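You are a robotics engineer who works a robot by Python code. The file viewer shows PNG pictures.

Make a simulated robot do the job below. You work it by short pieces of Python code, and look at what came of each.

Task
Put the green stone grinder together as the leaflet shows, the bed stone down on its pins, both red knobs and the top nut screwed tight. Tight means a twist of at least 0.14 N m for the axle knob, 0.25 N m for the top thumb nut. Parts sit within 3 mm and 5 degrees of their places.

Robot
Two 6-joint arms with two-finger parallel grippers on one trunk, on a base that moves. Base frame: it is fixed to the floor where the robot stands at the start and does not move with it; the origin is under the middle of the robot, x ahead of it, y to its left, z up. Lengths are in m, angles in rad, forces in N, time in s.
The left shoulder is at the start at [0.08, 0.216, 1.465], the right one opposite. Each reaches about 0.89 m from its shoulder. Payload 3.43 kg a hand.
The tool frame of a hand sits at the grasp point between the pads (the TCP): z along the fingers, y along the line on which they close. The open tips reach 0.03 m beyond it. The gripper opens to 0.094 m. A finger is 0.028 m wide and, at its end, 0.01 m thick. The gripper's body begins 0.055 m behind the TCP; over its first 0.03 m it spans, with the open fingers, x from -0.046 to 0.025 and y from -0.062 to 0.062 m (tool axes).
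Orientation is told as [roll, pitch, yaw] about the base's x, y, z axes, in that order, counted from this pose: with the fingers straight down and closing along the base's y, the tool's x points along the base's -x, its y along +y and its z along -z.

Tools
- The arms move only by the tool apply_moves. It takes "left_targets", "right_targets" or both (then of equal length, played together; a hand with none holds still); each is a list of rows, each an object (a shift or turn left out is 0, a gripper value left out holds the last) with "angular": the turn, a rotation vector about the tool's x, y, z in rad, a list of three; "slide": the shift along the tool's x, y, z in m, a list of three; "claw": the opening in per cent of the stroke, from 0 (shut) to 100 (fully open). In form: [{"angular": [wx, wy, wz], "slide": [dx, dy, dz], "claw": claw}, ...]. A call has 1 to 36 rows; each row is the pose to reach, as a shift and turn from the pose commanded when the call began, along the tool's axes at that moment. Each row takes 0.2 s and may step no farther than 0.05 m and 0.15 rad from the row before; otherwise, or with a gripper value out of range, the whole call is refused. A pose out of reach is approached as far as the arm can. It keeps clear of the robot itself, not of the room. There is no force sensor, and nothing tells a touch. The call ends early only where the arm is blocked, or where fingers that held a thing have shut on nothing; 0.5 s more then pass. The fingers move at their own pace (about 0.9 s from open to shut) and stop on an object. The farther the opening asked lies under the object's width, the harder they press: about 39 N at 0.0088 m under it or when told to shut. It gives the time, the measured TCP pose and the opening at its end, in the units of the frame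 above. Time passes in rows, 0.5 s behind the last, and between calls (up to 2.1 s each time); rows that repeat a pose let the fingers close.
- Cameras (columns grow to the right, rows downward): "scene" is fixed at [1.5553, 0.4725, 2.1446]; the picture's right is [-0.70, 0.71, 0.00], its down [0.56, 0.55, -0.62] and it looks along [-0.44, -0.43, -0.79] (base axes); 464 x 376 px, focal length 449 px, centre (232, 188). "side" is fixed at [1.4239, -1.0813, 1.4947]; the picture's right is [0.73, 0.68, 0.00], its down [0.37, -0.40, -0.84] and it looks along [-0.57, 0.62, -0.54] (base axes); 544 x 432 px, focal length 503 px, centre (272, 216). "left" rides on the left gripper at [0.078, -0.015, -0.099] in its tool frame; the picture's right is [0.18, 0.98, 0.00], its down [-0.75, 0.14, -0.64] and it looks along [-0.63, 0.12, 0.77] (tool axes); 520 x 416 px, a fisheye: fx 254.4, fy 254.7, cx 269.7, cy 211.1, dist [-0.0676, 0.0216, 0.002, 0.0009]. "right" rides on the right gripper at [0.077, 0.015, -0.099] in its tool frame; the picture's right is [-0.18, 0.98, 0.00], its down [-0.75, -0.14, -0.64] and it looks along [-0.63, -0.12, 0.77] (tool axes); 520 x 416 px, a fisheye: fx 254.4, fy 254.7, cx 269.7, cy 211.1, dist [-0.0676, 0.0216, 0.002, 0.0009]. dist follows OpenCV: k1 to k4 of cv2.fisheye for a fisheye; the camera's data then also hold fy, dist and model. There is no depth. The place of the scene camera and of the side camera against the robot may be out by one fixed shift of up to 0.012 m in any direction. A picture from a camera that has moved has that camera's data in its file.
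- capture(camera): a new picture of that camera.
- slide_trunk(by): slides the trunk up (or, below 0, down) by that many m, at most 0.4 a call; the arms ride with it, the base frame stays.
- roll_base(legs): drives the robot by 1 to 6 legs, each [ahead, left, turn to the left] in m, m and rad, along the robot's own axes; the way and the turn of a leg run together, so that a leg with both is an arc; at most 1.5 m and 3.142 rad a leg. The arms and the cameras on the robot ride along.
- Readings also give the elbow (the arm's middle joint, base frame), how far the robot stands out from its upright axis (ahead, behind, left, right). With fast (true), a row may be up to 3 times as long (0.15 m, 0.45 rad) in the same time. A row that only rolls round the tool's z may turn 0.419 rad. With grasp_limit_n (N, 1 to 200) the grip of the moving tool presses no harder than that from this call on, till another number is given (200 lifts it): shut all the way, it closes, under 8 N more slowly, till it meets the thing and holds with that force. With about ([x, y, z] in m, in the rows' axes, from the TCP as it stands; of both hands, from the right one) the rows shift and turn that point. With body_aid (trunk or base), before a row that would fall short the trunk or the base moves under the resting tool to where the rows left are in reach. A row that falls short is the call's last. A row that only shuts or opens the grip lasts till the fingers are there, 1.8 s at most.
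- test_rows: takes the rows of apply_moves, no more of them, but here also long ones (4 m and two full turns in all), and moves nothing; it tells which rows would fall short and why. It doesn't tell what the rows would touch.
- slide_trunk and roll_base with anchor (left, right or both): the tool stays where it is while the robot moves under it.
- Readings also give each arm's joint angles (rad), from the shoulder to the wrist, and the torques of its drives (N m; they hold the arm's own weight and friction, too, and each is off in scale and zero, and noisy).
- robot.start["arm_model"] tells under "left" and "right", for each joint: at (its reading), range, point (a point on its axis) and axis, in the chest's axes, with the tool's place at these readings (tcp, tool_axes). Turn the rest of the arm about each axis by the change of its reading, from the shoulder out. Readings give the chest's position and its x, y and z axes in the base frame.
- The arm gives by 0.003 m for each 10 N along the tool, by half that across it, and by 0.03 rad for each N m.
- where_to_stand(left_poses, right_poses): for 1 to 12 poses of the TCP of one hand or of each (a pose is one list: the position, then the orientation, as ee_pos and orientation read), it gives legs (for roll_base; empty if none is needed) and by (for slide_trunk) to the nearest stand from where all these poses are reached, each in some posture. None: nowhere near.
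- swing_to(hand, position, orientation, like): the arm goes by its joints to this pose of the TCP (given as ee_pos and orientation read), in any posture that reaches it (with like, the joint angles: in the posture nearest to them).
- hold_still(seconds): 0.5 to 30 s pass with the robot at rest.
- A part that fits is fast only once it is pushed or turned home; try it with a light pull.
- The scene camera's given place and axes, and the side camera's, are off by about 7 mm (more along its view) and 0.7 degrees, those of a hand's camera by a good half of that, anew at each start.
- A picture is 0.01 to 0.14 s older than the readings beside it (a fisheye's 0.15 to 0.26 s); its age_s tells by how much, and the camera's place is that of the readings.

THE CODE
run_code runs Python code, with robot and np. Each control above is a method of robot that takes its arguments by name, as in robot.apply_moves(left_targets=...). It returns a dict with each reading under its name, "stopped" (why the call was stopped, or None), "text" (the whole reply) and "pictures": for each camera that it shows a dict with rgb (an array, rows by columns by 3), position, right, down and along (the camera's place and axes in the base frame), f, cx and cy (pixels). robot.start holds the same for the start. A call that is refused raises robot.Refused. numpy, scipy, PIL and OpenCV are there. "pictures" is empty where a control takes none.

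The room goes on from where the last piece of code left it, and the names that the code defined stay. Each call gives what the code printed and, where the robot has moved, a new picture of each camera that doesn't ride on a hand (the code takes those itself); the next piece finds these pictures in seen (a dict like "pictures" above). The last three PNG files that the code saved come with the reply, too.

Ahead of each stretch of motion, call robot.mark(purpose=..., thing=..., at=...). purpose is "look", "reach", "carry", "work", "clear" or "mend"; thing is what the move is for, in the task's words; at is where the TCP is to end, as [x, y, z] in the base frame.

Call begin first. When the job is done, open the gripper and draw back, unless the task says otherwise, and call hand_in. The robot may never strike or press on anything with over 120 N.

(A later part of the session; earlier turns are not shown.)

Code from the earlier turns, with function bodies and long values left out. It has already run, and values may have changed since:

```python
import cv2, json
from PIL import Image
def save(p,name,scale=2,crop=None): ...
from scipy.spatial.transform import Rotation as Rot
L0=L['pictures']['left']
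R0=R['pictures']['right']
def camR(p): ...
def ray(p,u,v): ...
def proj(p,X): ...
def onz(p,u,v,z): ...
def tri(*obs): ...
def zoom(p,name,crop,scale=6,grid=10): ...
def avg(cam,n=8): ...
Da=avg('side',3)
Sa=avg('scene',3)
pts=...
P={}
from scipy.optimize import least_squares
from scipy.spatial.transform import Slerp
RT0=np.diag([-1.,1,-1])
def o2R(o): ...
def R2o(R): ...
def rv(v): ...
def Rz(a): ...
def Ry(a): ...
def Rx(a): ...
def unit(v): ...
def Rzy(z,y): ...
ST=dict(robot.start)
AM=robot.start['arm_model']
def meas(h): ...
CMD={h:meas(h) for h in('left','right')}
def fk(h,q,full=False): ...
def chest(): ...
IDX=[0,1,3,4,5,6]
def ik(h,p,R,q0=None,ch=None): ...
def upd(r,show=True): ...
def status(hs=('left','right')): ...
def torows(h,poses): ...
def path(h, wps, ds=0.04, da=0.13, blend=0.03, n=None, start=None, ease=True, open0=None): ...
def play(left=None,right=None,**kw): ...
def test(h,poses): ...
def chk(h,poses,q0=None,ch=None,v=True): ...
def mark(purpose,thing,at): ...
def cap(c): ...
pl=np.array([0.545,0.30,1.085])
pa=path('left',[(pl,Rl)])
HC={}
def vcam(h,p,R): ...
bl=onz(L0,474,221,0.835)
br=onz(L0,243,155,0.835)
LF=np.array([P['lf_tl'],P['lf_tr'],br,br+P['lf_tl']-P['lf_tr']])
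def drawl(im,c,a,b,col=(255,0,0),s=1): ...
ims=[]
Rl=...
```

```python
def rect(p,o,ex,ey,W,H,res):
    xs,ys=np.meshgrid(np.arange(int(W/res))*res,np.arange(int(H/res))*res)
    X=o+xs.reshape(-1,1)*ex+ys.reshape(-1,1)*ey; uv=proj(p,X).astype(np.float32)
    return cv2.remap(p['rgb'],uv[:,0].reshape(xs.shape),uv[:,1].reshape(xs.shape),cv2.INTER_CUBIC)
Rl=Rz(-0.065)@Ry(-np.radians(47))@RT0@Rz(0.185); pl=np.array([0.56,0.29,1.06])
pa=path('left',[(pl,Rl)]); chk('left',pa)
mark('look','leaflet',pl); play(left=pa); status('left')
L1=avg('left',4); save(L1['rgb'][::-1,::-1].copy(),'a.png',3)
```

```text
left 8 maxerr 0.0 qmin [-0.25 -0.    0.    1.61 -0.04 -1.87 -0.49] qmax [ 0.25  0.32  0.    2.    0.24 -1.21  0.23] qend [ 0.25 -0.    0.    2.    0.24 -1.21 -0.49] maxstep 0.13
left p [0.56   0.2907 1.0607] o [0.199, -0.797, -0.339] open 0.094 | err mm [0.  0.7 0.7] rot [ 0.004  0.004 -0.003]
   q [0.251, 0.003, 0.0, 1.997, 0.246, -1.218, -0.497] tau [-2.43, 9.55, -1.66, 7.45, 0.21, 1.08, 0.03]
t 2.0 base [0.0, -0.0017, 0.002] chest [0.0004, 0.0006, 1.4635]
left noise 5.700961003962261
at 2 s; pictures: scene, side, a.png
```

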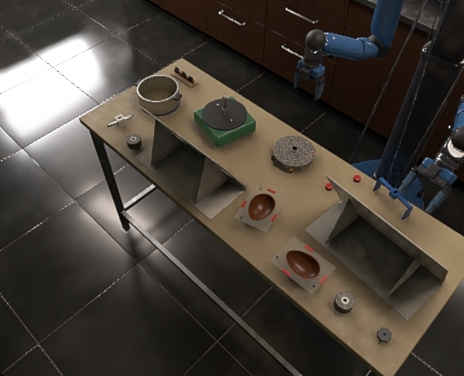

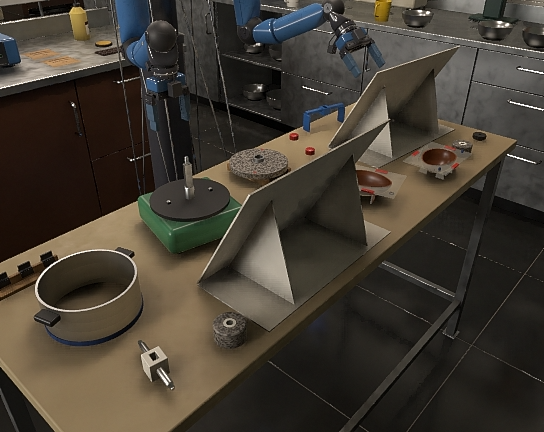

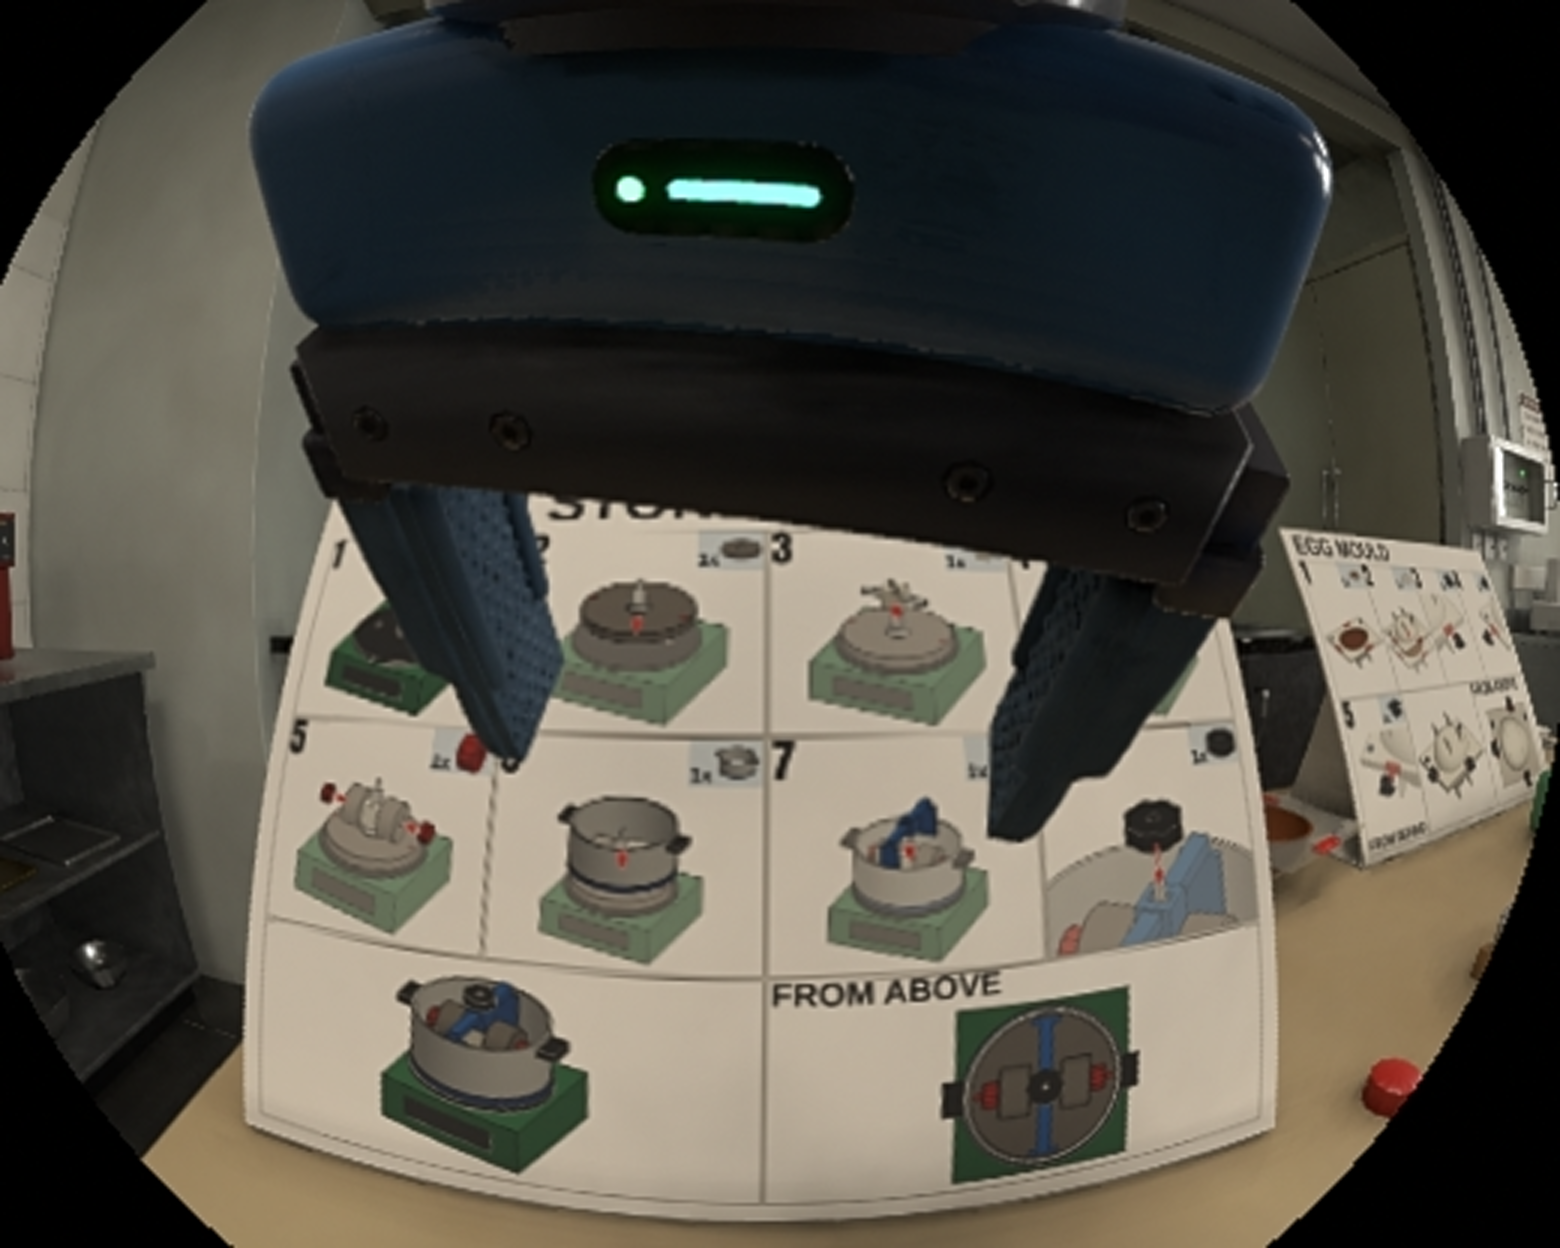

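```python
L1=avg('left',4)
def fl(x,y,s=3): return 519-((x+.5)/s-.5),415-((y+.5)/s-.5)
br,e1=tri((L0,243,155),(L1,*fl(1275,1127))); bl,e2=tri((L0,474,221),(L1,*fl(245,1125))); print(br,e1,bl,e2)
ex=unit(br-bl); up=unit(P['lf_tr']-br); up=unit(up-ex*(up@ex)); print(ex,up)
LFo=bl+up*0.3
Image.fromarray(rect(L1,LFo,ex,-up,0.43,0.3,0.0003)).save('a.png')
Rl=Rz(-0.065)@Ry(-np.radians(62))@RT0@Rz(0.185); pl=np.array([0.645,0.235,1.125])
nrm=np.cross(ex,up); print('clear',(pl+0.03*Rl[:,2]-bl)@nrm)
pa=path('left',[(pl,Rl)]); chk('left',pa)
c=vcam('left',pl,Rl); im=L0['rgb'].copy()
for f in(0,0.03,0.12,0.21,0.3): drawl(im,c,LFo-up*f,LFo-up*f+ex*0.42)
for f in(0,0.105,0.21,0.315,0.42): drawl(im,c,LFo+ex*f,LFo-up*0.3+ex*f)
save(im,'b.png',1)
```

```text
left noise 1.078758861326568
[0.5974 0.0703 0.8442] [0.004280310834471239, 0.004280310834471264] [0.6199 0.4828 0.8568] [0.006309303752472695, 0.0063093037524729716]
[-0.0546 -0.998  -0.0306] [ 0.4747 -0.0529  0.8785]
clear 0.06752707576459667
left 5 maxerr 0.0 qmin [ 0.08  0.01  0.    1.91  0.15 -1.19 -0.47] qmax [ 0.22  0.14  0.    2.    0.23 -0.97 -0.34] qend [ 0.08  0.14  0.    1.91  0.15 -0.97 -0.34] maxstep 0.06
at 2 s; pictures: a.png, b.png
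```

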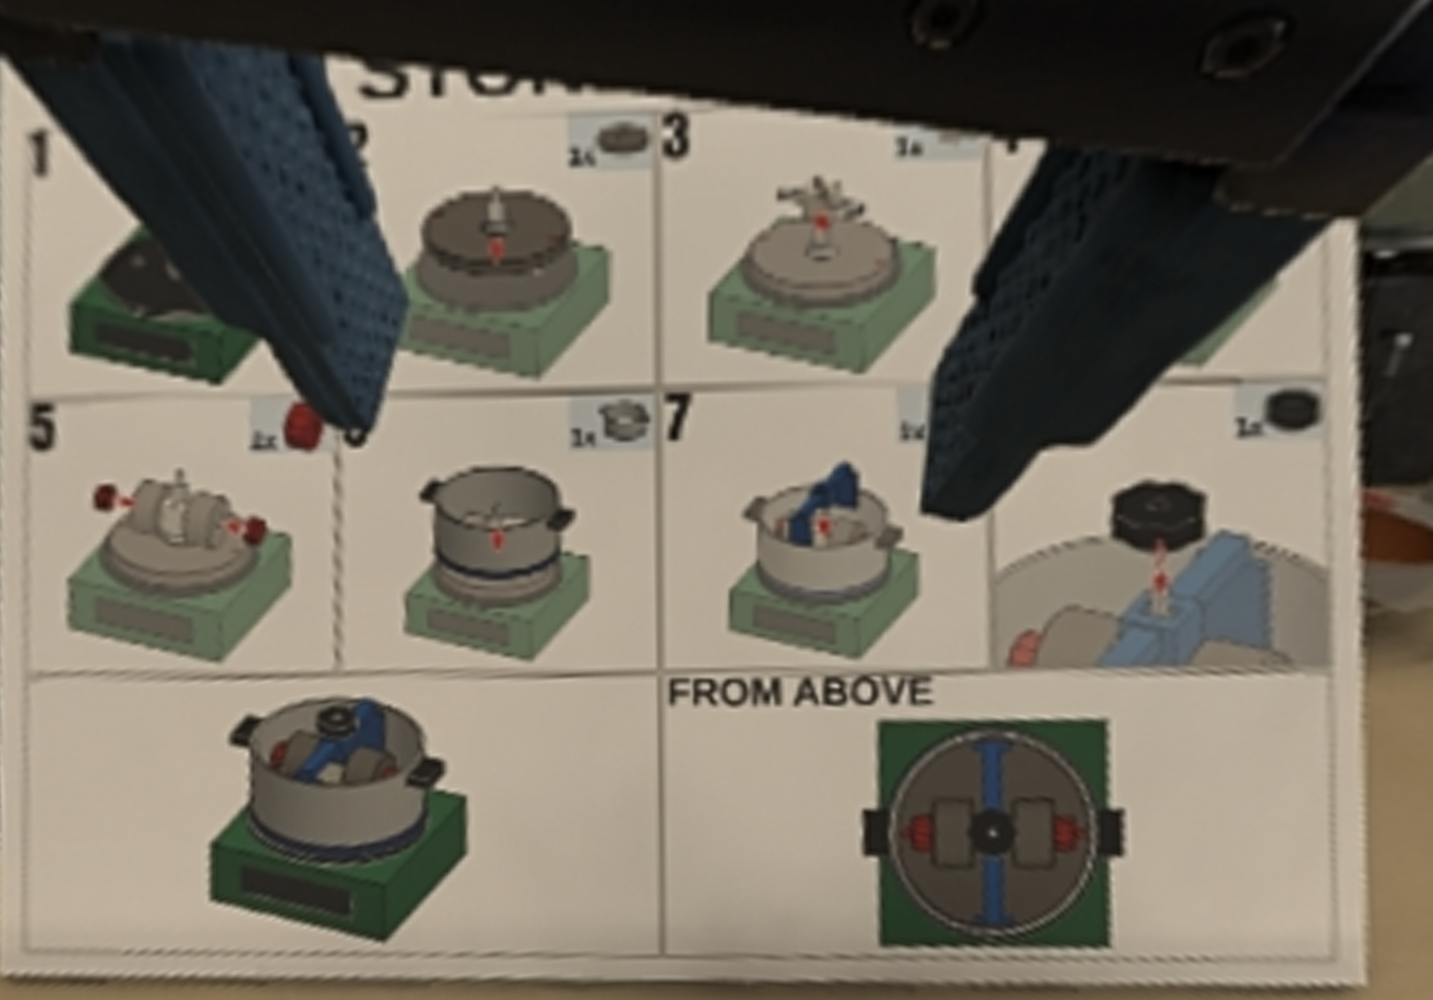

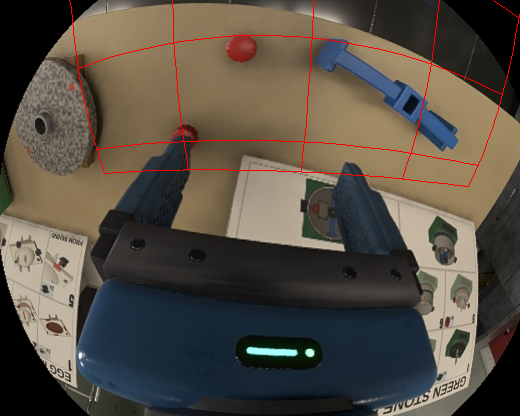

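```python
Rl=Rz(-0.065)@Ry(-np.radians(60))@RT0@Rz(0.185); pl=np.array([0.64,0.22,1.11])
pa=path('left',[(pl,Rl)])
mark('look','leaflet',pl); play(left=pa); status('left')
cap('left');L2=avg('left',4); save(L2['rgb'][200::-1,::-1].copy(),'a.png',3)
Image.fromarray(rect(L2,LFo,ex,-up,0.43,0.2,0.00025)).save('b.png')
```

```text
left p [0.6405 0.2194 1.11  ] o [0.303, -1.016, -0.418] open 0.094 | err mm [ 0.5 -0.6  0. ] rot [-0.002  0.003  0.001]
   q [0.04, 0.124, 0.0, 1.895, 0.11, -0.979, -0.298] tau [-1.17, 10.83, -1.18, 8.38, 0.13, 1.27, 0.01]
t 3.3 base [0.0, -0.0017, 0.002] chest [0.0006, 0.0005, 1.4635]
left noise 1.2785357225738083
at 3 s; pictures: scene, side, a.png, b.png
```

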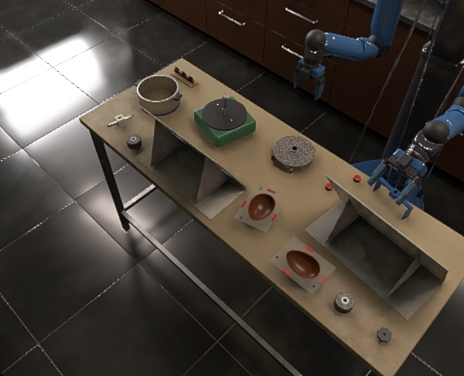

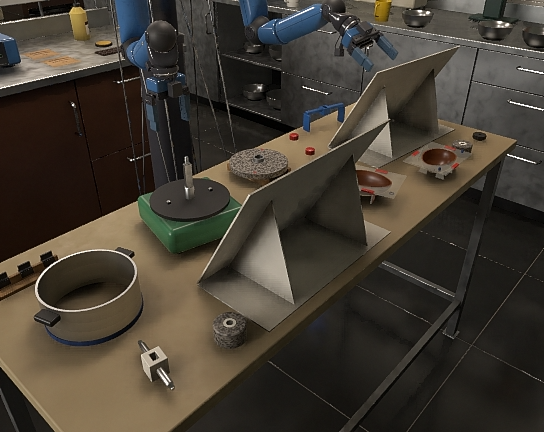

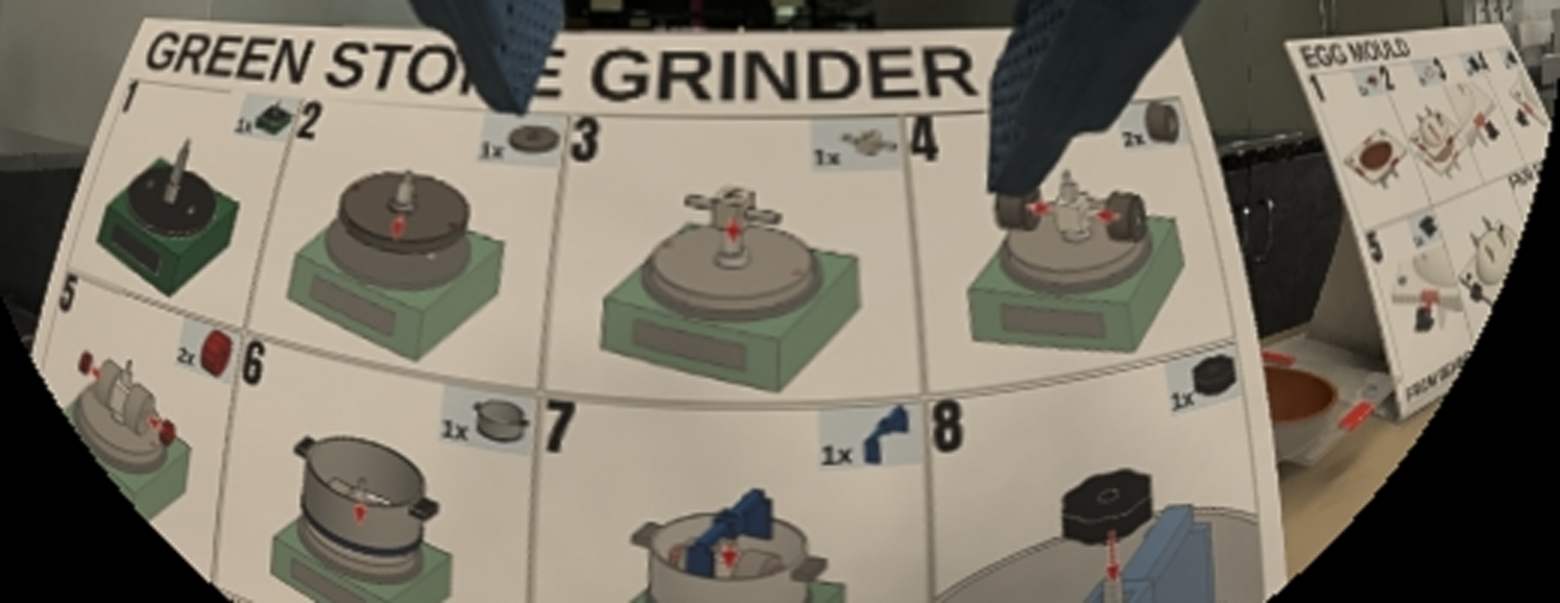

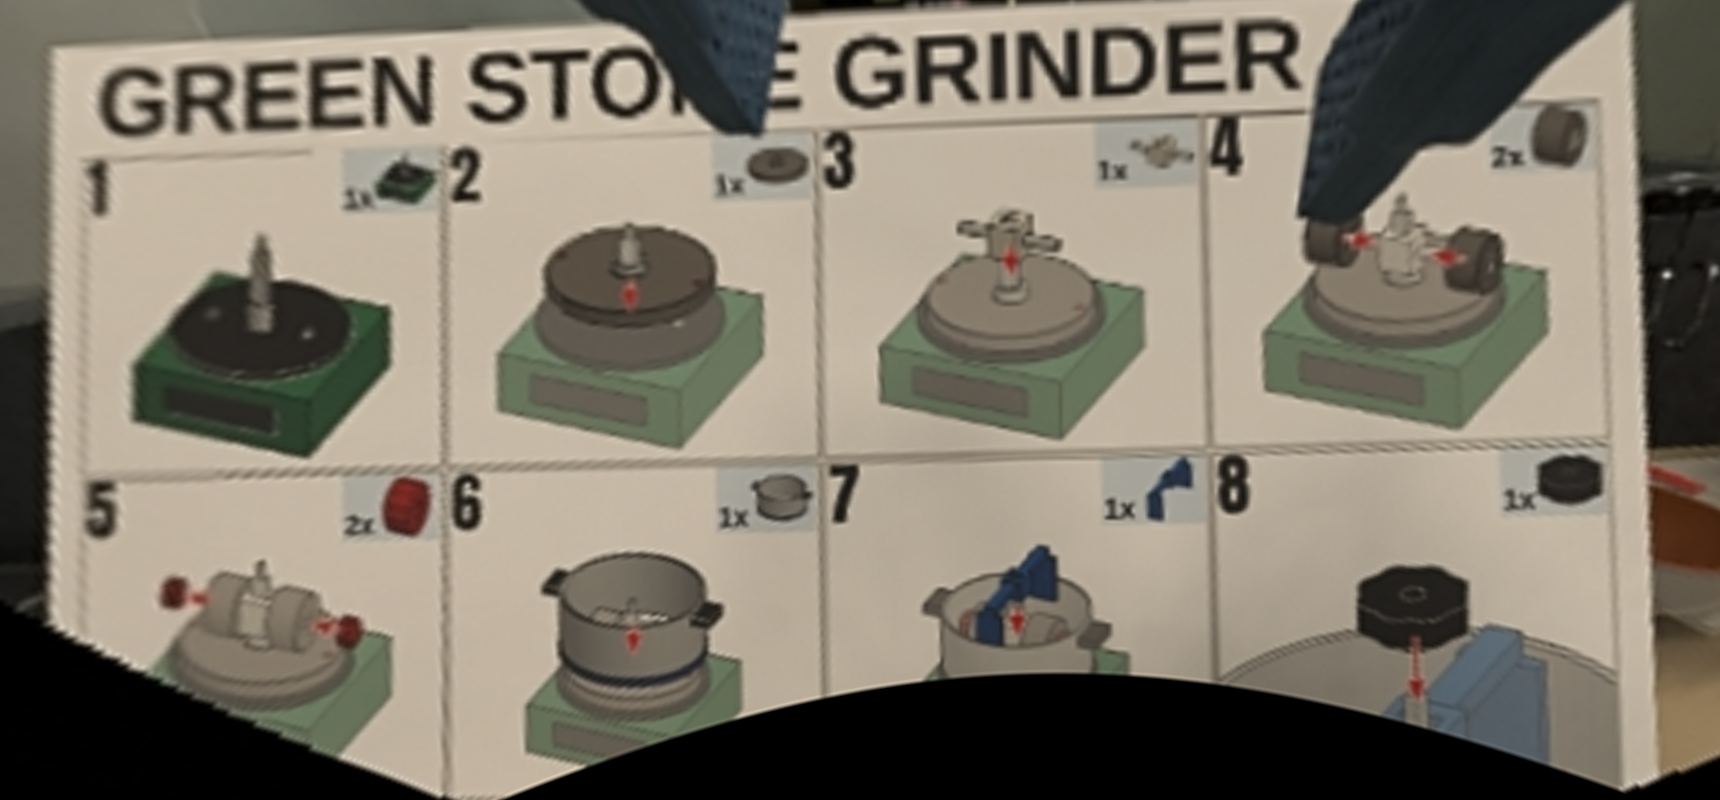

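```python
f2=L2['rgb'][200::-1,::-1].copy()
zoom(f2,'a.png',(180,30,420,200),7,0)
f1=L1['rgb'][::-1,::-1].copy()
a=zoom(f1,'b.png',(305,320,390,400),9,0); b=zoom(f1,'b.png',(120,315,205,395),9,0); Image.fromarray(np.hstack([a,b])).save('b.png')
a=zoom(L0,'c.png',(0,45,120,185),6,10); b=zoom(Da,'c.png',(220,130,300,200),12,10); Image.fromarray(np.hstack([a,b])).save('c.png')
```

```text
at 3 s; pictures: a.png, b.png, c.png
```

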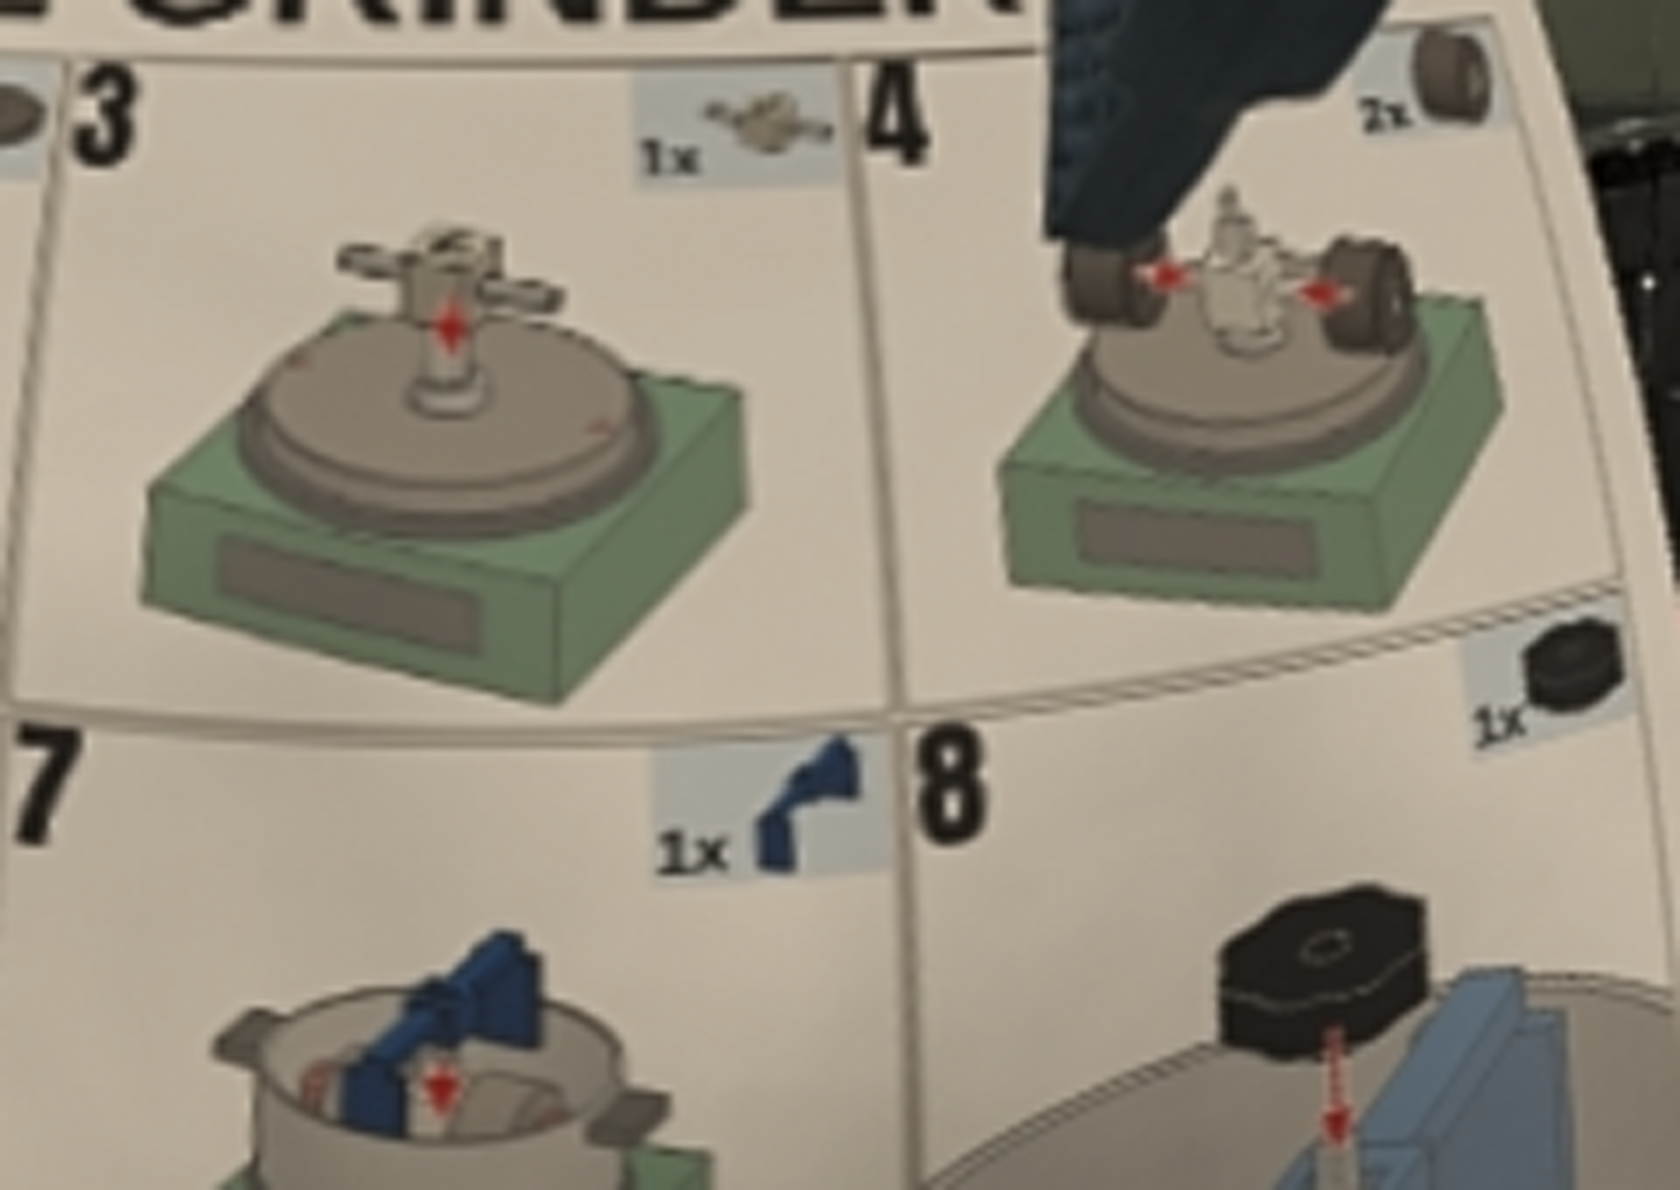

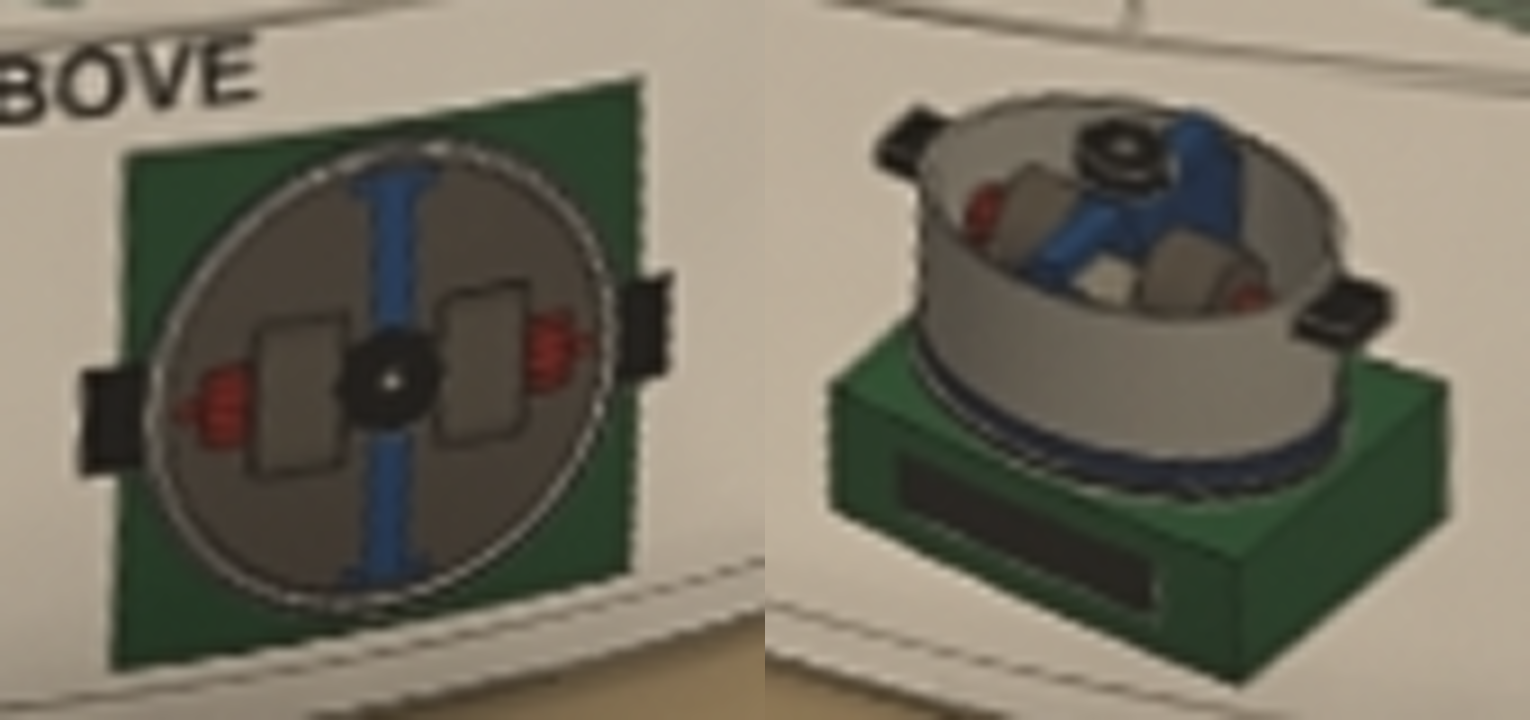

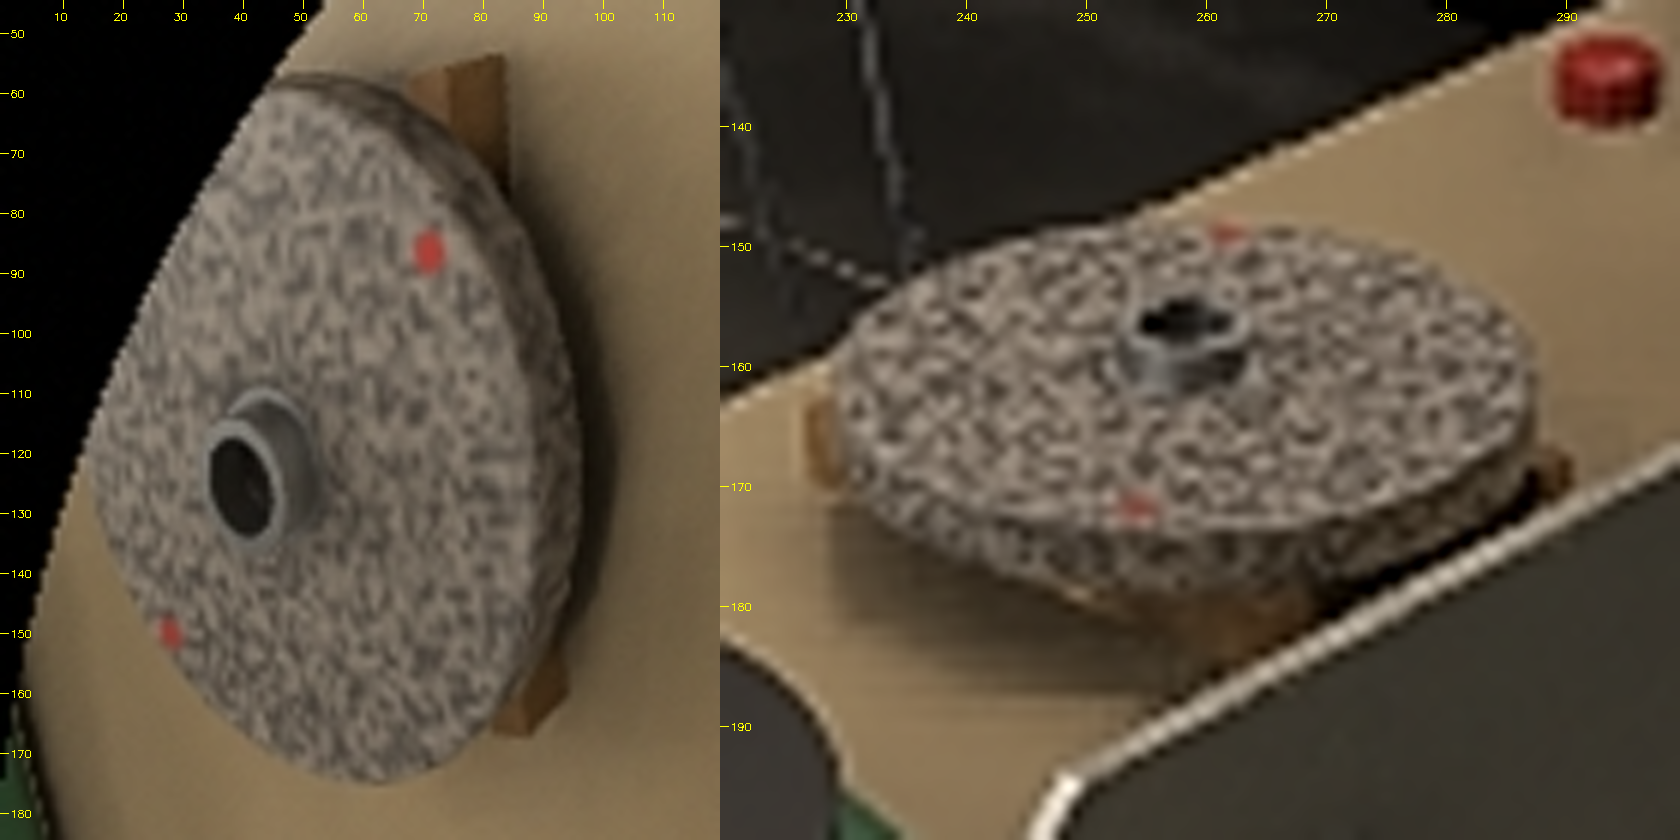

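```python
def gam(p,g=0.55):
    im=p['rgb'] if isinstance(p,dict) else p
    return (255*(im/255.)**g).astype(np.uint8)
Sb=avg('scene',4); Db=avg('side',4)
zoom(gam(Sb),'a.png',(280,0,464,240),5,20); zoom(gam(Db),'b.png',(90,0,544,432),3,20)
print('table corners',[onz(Sa,*uv,0.838) for uv in[(181.5,57.5),(79,118.5),(463,236),(463,278),(393,375)]], onz(Da,516,140,0.835))
print('floor',[onz(Da,*uv,0) for uv in[(543,222),(505,205),(232,135)]])
print('legs',onz(Sa,125,230,0),onz(Da,450,335,0),onz(R0,148,118,0),onz(R0,436,76,0))
print('base',[onz(R0,*uv,0.08) for uv in[(330,27),(390,26),(290,20)]])
print('drum',[tri((Sa,*a),(Da,*b)) for a,b in [((177,96.5),(124.5,251)),((157.3,88),(85.5,279))]])
print(onz(Da,46,316,0.925),onz(Da,124.5,251,0.925))
```

```text
scene noise 1.071380206177662
side noise 1.080410133891078
table corners [array([ 0.4335, -0.973 ,  0.838 ]), array([ 1.0153, -0.9631,  0.838 ]), array([0.4227, 0.4613, 0.838 ]), array([0.5696, 0.5362, 0.838 ]), array([0.9837, 0.5388, 0.838 ])] [0.9881 0.52   0.835 ]
floor [array([0.9513, 1.5692, 0.    ]), array([0.732 , 1.6044, 0.    ]), array([-1.1183,  1.2199,  0.    ])]
legs [ 1.0001 -0.9241  0.    ] [0.9659 0.459  0.    ] [ 0.4749 -0.9474  0.    ] [0.4675 0.4872 0.    ]
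base [array([ 0.2398, -0.0644,  0.08  ]), array([0.2326, 0.1958, 0.08  ]), array([ 0.195, -0.213,  0.08 ])]
drum [(array([ 0.6859, -0.7049,  0.9127]), [0.0007674376967134435, 0.0007674376967132737]), (array([ 0.7111, -0.8011,  0.9163]), [0.0006994603608647048, 0.00069946036086485])]
[ 0.7577 -0.8958  0.925 ] [ 0.7003 -0.7127  0.925 ]
at 3 s; pictures: a.png, b.png
```

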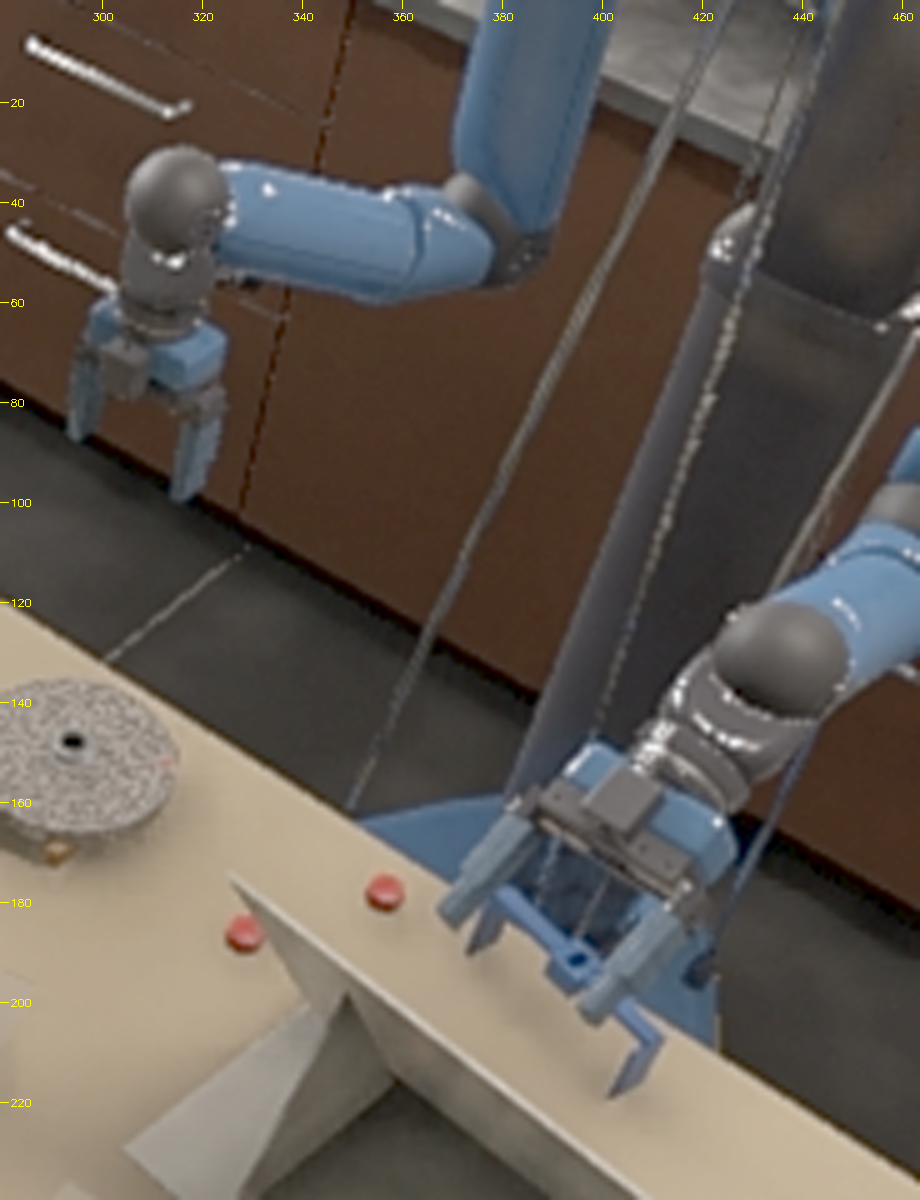

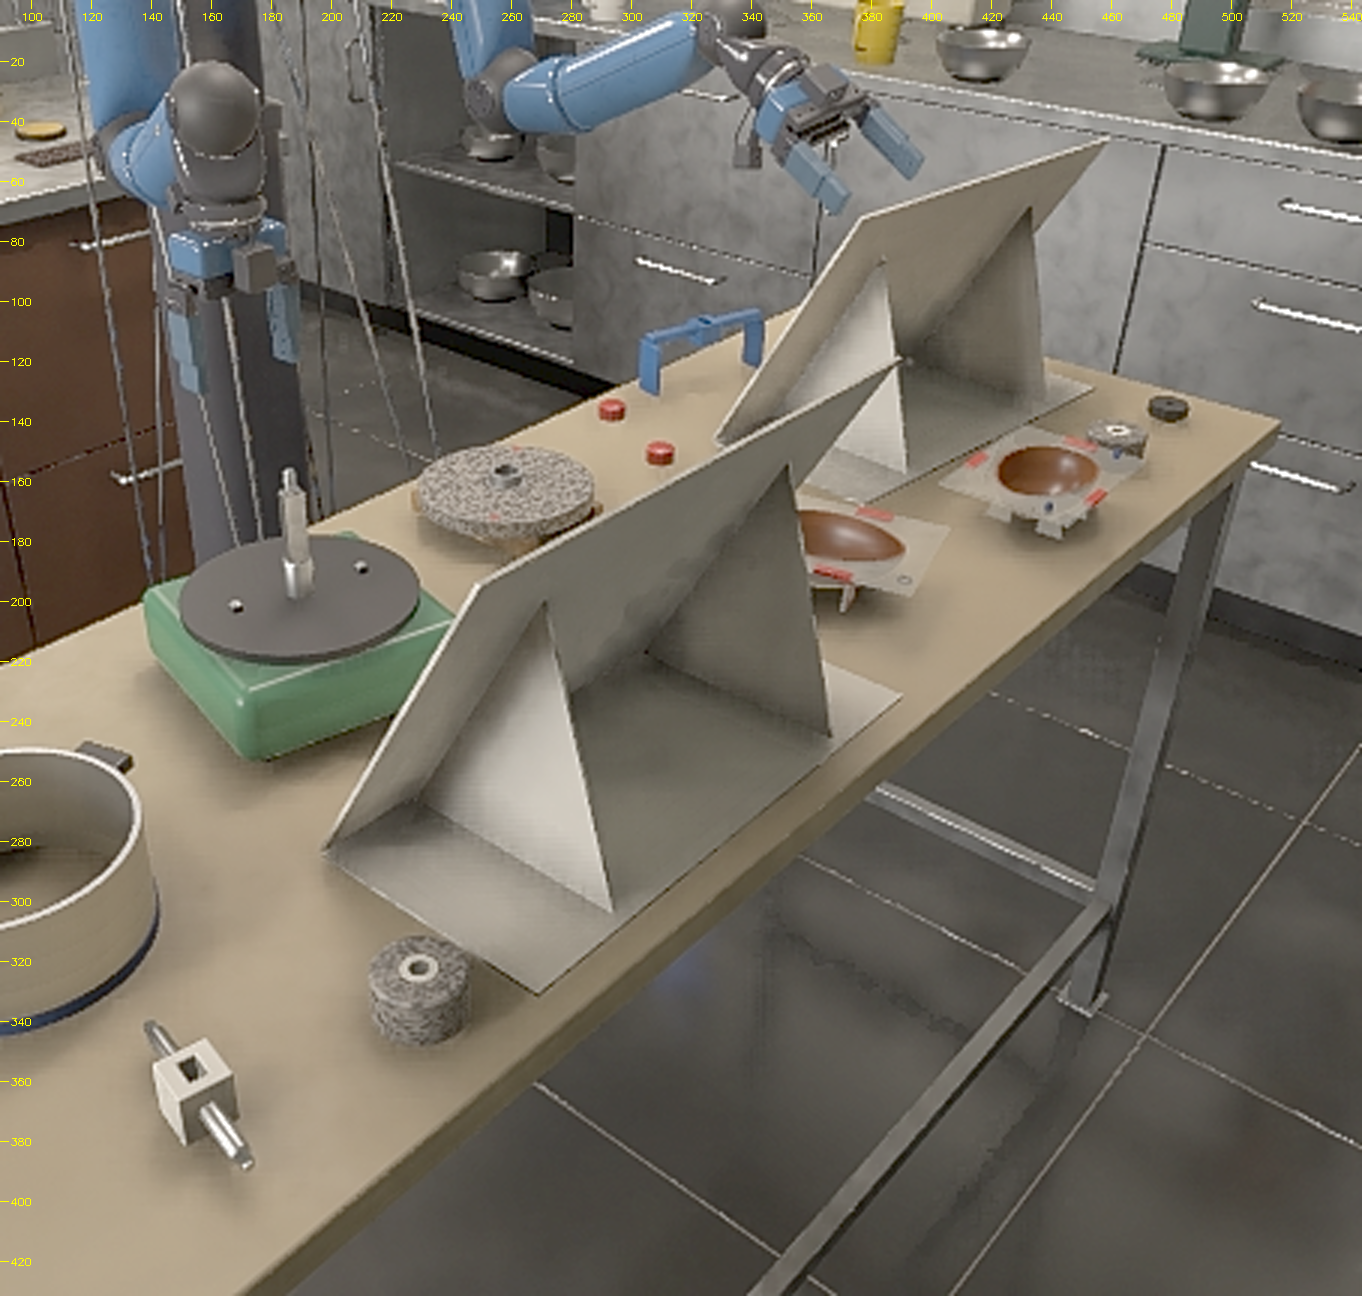

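```python
for h,p in(('left',L0),('right',R0)):
    tR=Rot.from_matrix(np.array(AM[h]['tool_axes']).T).as_matrix(); tp=np.array(AM[h]['tcp'])+[0.0003,0.0003,1.464]
    print(h,tR.T@(p['position']-tp),'\n',tR.T@camR(p))
    print(repr(p['position'].tolist()))
    nom=np.array([0.0778,-0.0148,-0.0993]) if h=='left' else np.array([0.0774,0.0148,-0.0993])
    HC[h]=(nom,Rot.from_matrix(tR.T@camR(p)).as_matrix())
def tcp_of(h,p):
    R=Rot.from_matrix(camR(p)@HC[h][1].T).as_matrix(); return np.array(p['position'])-R@HC[h][0],R
p,R=tcp_of('left',L2); print(p,CMD['left'][0],Rot.from_matrix(R@CMD['left'][1].T).as_rotvec())
print(tcp_of('left',L0)[0],tcp_of('right',R0)[0])
FR={'L0':L0,'L1':L1,'L2':L2,'R0':R0,'S0':Sa,'D0':Da,'S1':Sb,'D1':Db}
def shot(cam,name=None,n=3):
    if cam in('left','right'): cap(cam)
    ps=[cap(cam) for i in range(n)]
    p=dict(ps[-1]); p['rgb']=np.mean([q['rgb'] for q in ps],0).round().astype(np.uint8)
    pre={'left':'L','right':'R','scene':'S','side':'D'}[cam]
    name=name or pre+str(sum(k[0]==pre for k in FR)); FR[name]=p
    if cam in('left','right'):
        p['open']=ST[cam+'_opening']; t,R=tcp_of(cam,p)
        print(name,'tcp',t,'o',R2o(R),'err mm',np.round((t-CMD[cam][0])*1000,1),'rot',np.round(Rot.from_matrix(R@CMD[cam][1].T).as_rotvec(),4))
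    else: print(name)
    return p
def Rd(yaw,tilt=0,roll=0): return Rz(np.radians(yaw))@Ry(-np.radians(tilt))@RT0@Rz(np.radians(roll))
pr=path('right',[([0.5425,-0.19,0.99],Rd(36),0.055)]); chk('right',pr)
pL=path('left',[([0.50,0.19,1.12],Rd(-30,58)),([0.40,0.12,1.12],Rd(-70,55))]); chk('left',pL)
for z in(1.09,0.968): print(ik('right',[0.622,-0.492,z],Rd(-13)))
print(ik('right',[0.5425,-0.19,1.0],Rd(36)))
```

```text
left [ 0.0778 -0.0148 -0.0993] 
 [[ 0.1845 -0.7537 -0.6307]
 [ 0.9828  0.1414  0.1185]
 [-0.     -0.6418  0.7668]]
[0.4584, 0.0749, 1.0987]
right [ 0.0785  0.0133 -0.0994] 
 [[-0.1857 -0.7537 -0.6305]
 [ 0.9827 -0.1413 -0.1205]
 [ 0.0018 -0.6419  0.7668]]
[0.2579, -0.3006, 1.0977]
[0.6411 0.2192 1.11  ] [0.64 0.22 1.11] [-0.001   0.0023  0.0006]
[0.5362 0.0897 0.9994] [ 0.3356 -0.3155  0.9987]
right 7 maxerr 0.0015 qmin [-0.05 -0.15  0.    1.57 -0.   -2.01 -0.57] qmax [ 0.31  0.32  0.    2.16  0.   -1.89 -0.37] qend [-0.05  0.32  0.    1.57 -0.   -1.89 -0.57] maxstep 0.13
left 10 maxerr 0.0 qmin [ 0.06 -0.16  0.    1.96  0.19 -1.8  -1.04] qmax [ 0.26  0.08  0.    2.29  0.99 -1.02 -0.36] qend [ 0.23 -0.15  0.    2.29  0.99 -1.8  -1.04] maxstep 0.15
(array([ 0.4727,  0.8294,  0.    ,  1.0102, -0.0001, -1.8397, -0.2457]), 3.833898760471423e-11)
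(array([ 0.4727,  0.8643,  0.    ,  0.5578, -0.0001, -1.4222, -0.2457]), 5.897975597971399e-10)
(array([-0.0542,  0.3268,  0.    ,  1.589 , -0.0001, -1.916 , -0.5741]), 3.831076264016796e-09)
at 3 s; pictures: none, as the robot has not moved
```

```python
Mi=np.diag([1.,-1,1]); HC['right']=(Mi@HC['left'][0],Mi@HC['left'][1]@np.diag([-1.,1,1]))
pr=path('right',[([0.5425,-0.19,0.985],Rd(36),0.06)])
print(test('right',pr),test('left',pL))
mark('reach','bed stone',[0.5425,-0.19,0.90]); play(left=pL,right=pr); status()
R1=shot('right'); L3=shot('left'); shot('scene'); shot('side')
zoom(R1,'a.png',(0,0,520,300),3,20); zoom(L3,'b.png',(0,0,520,300),3,20)
```

```text
every row is in reach every row is in reach
left p [0.4    0.1215 1.1209] o [0.001, -0.958, -1.227] open 0.094 | err mm [0.  1.5 0.9] rot [ 0.002  0.    -0.004]
   q [0.234, -0.15, 0.0, 2.283, 0.988, -1.803, -1.044] tau [-1.22, 6.35, -1.4, 6.04, 0.9, 0.6, 0.18]
right p [ 0.542  -0.1912  0.9841] o [0.005, -0.005, 0.626] open 0.059 | err mm [-0.5 -1.2 -0.9] rot [ 0.007 -0.001 -0.002]
   q [-0.051, 0.316, 0.0, 1.553, 0.007, -1.868, -0.574] tau [-0.15, 13.51, 0.04, 6.44, -0.04, 0.06, 0.03]
t 5.8 base [0.0, -0.0017, 0.002] chest [0.0008, 0.0007, 1.4635]
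R1 tcp [ 0.5408 -0.1902  0.985 ] o [ 0.0041 -0.0043  0.626 ] err mm [-1.7 -0.2 -0. ] rot [ 0.0059 -0.0011 -0.0023]
L3 tcp [0.3998 0.1195 1.1207] o [ 0.0015 -0.9562 -1.228 ] err mm [-0.2 -0.5  0.7] rot [ 0.0038  0.0005 -0.005 ]
S2
D2
at 6 s; pictures: scene, side, a.png, b.png
```

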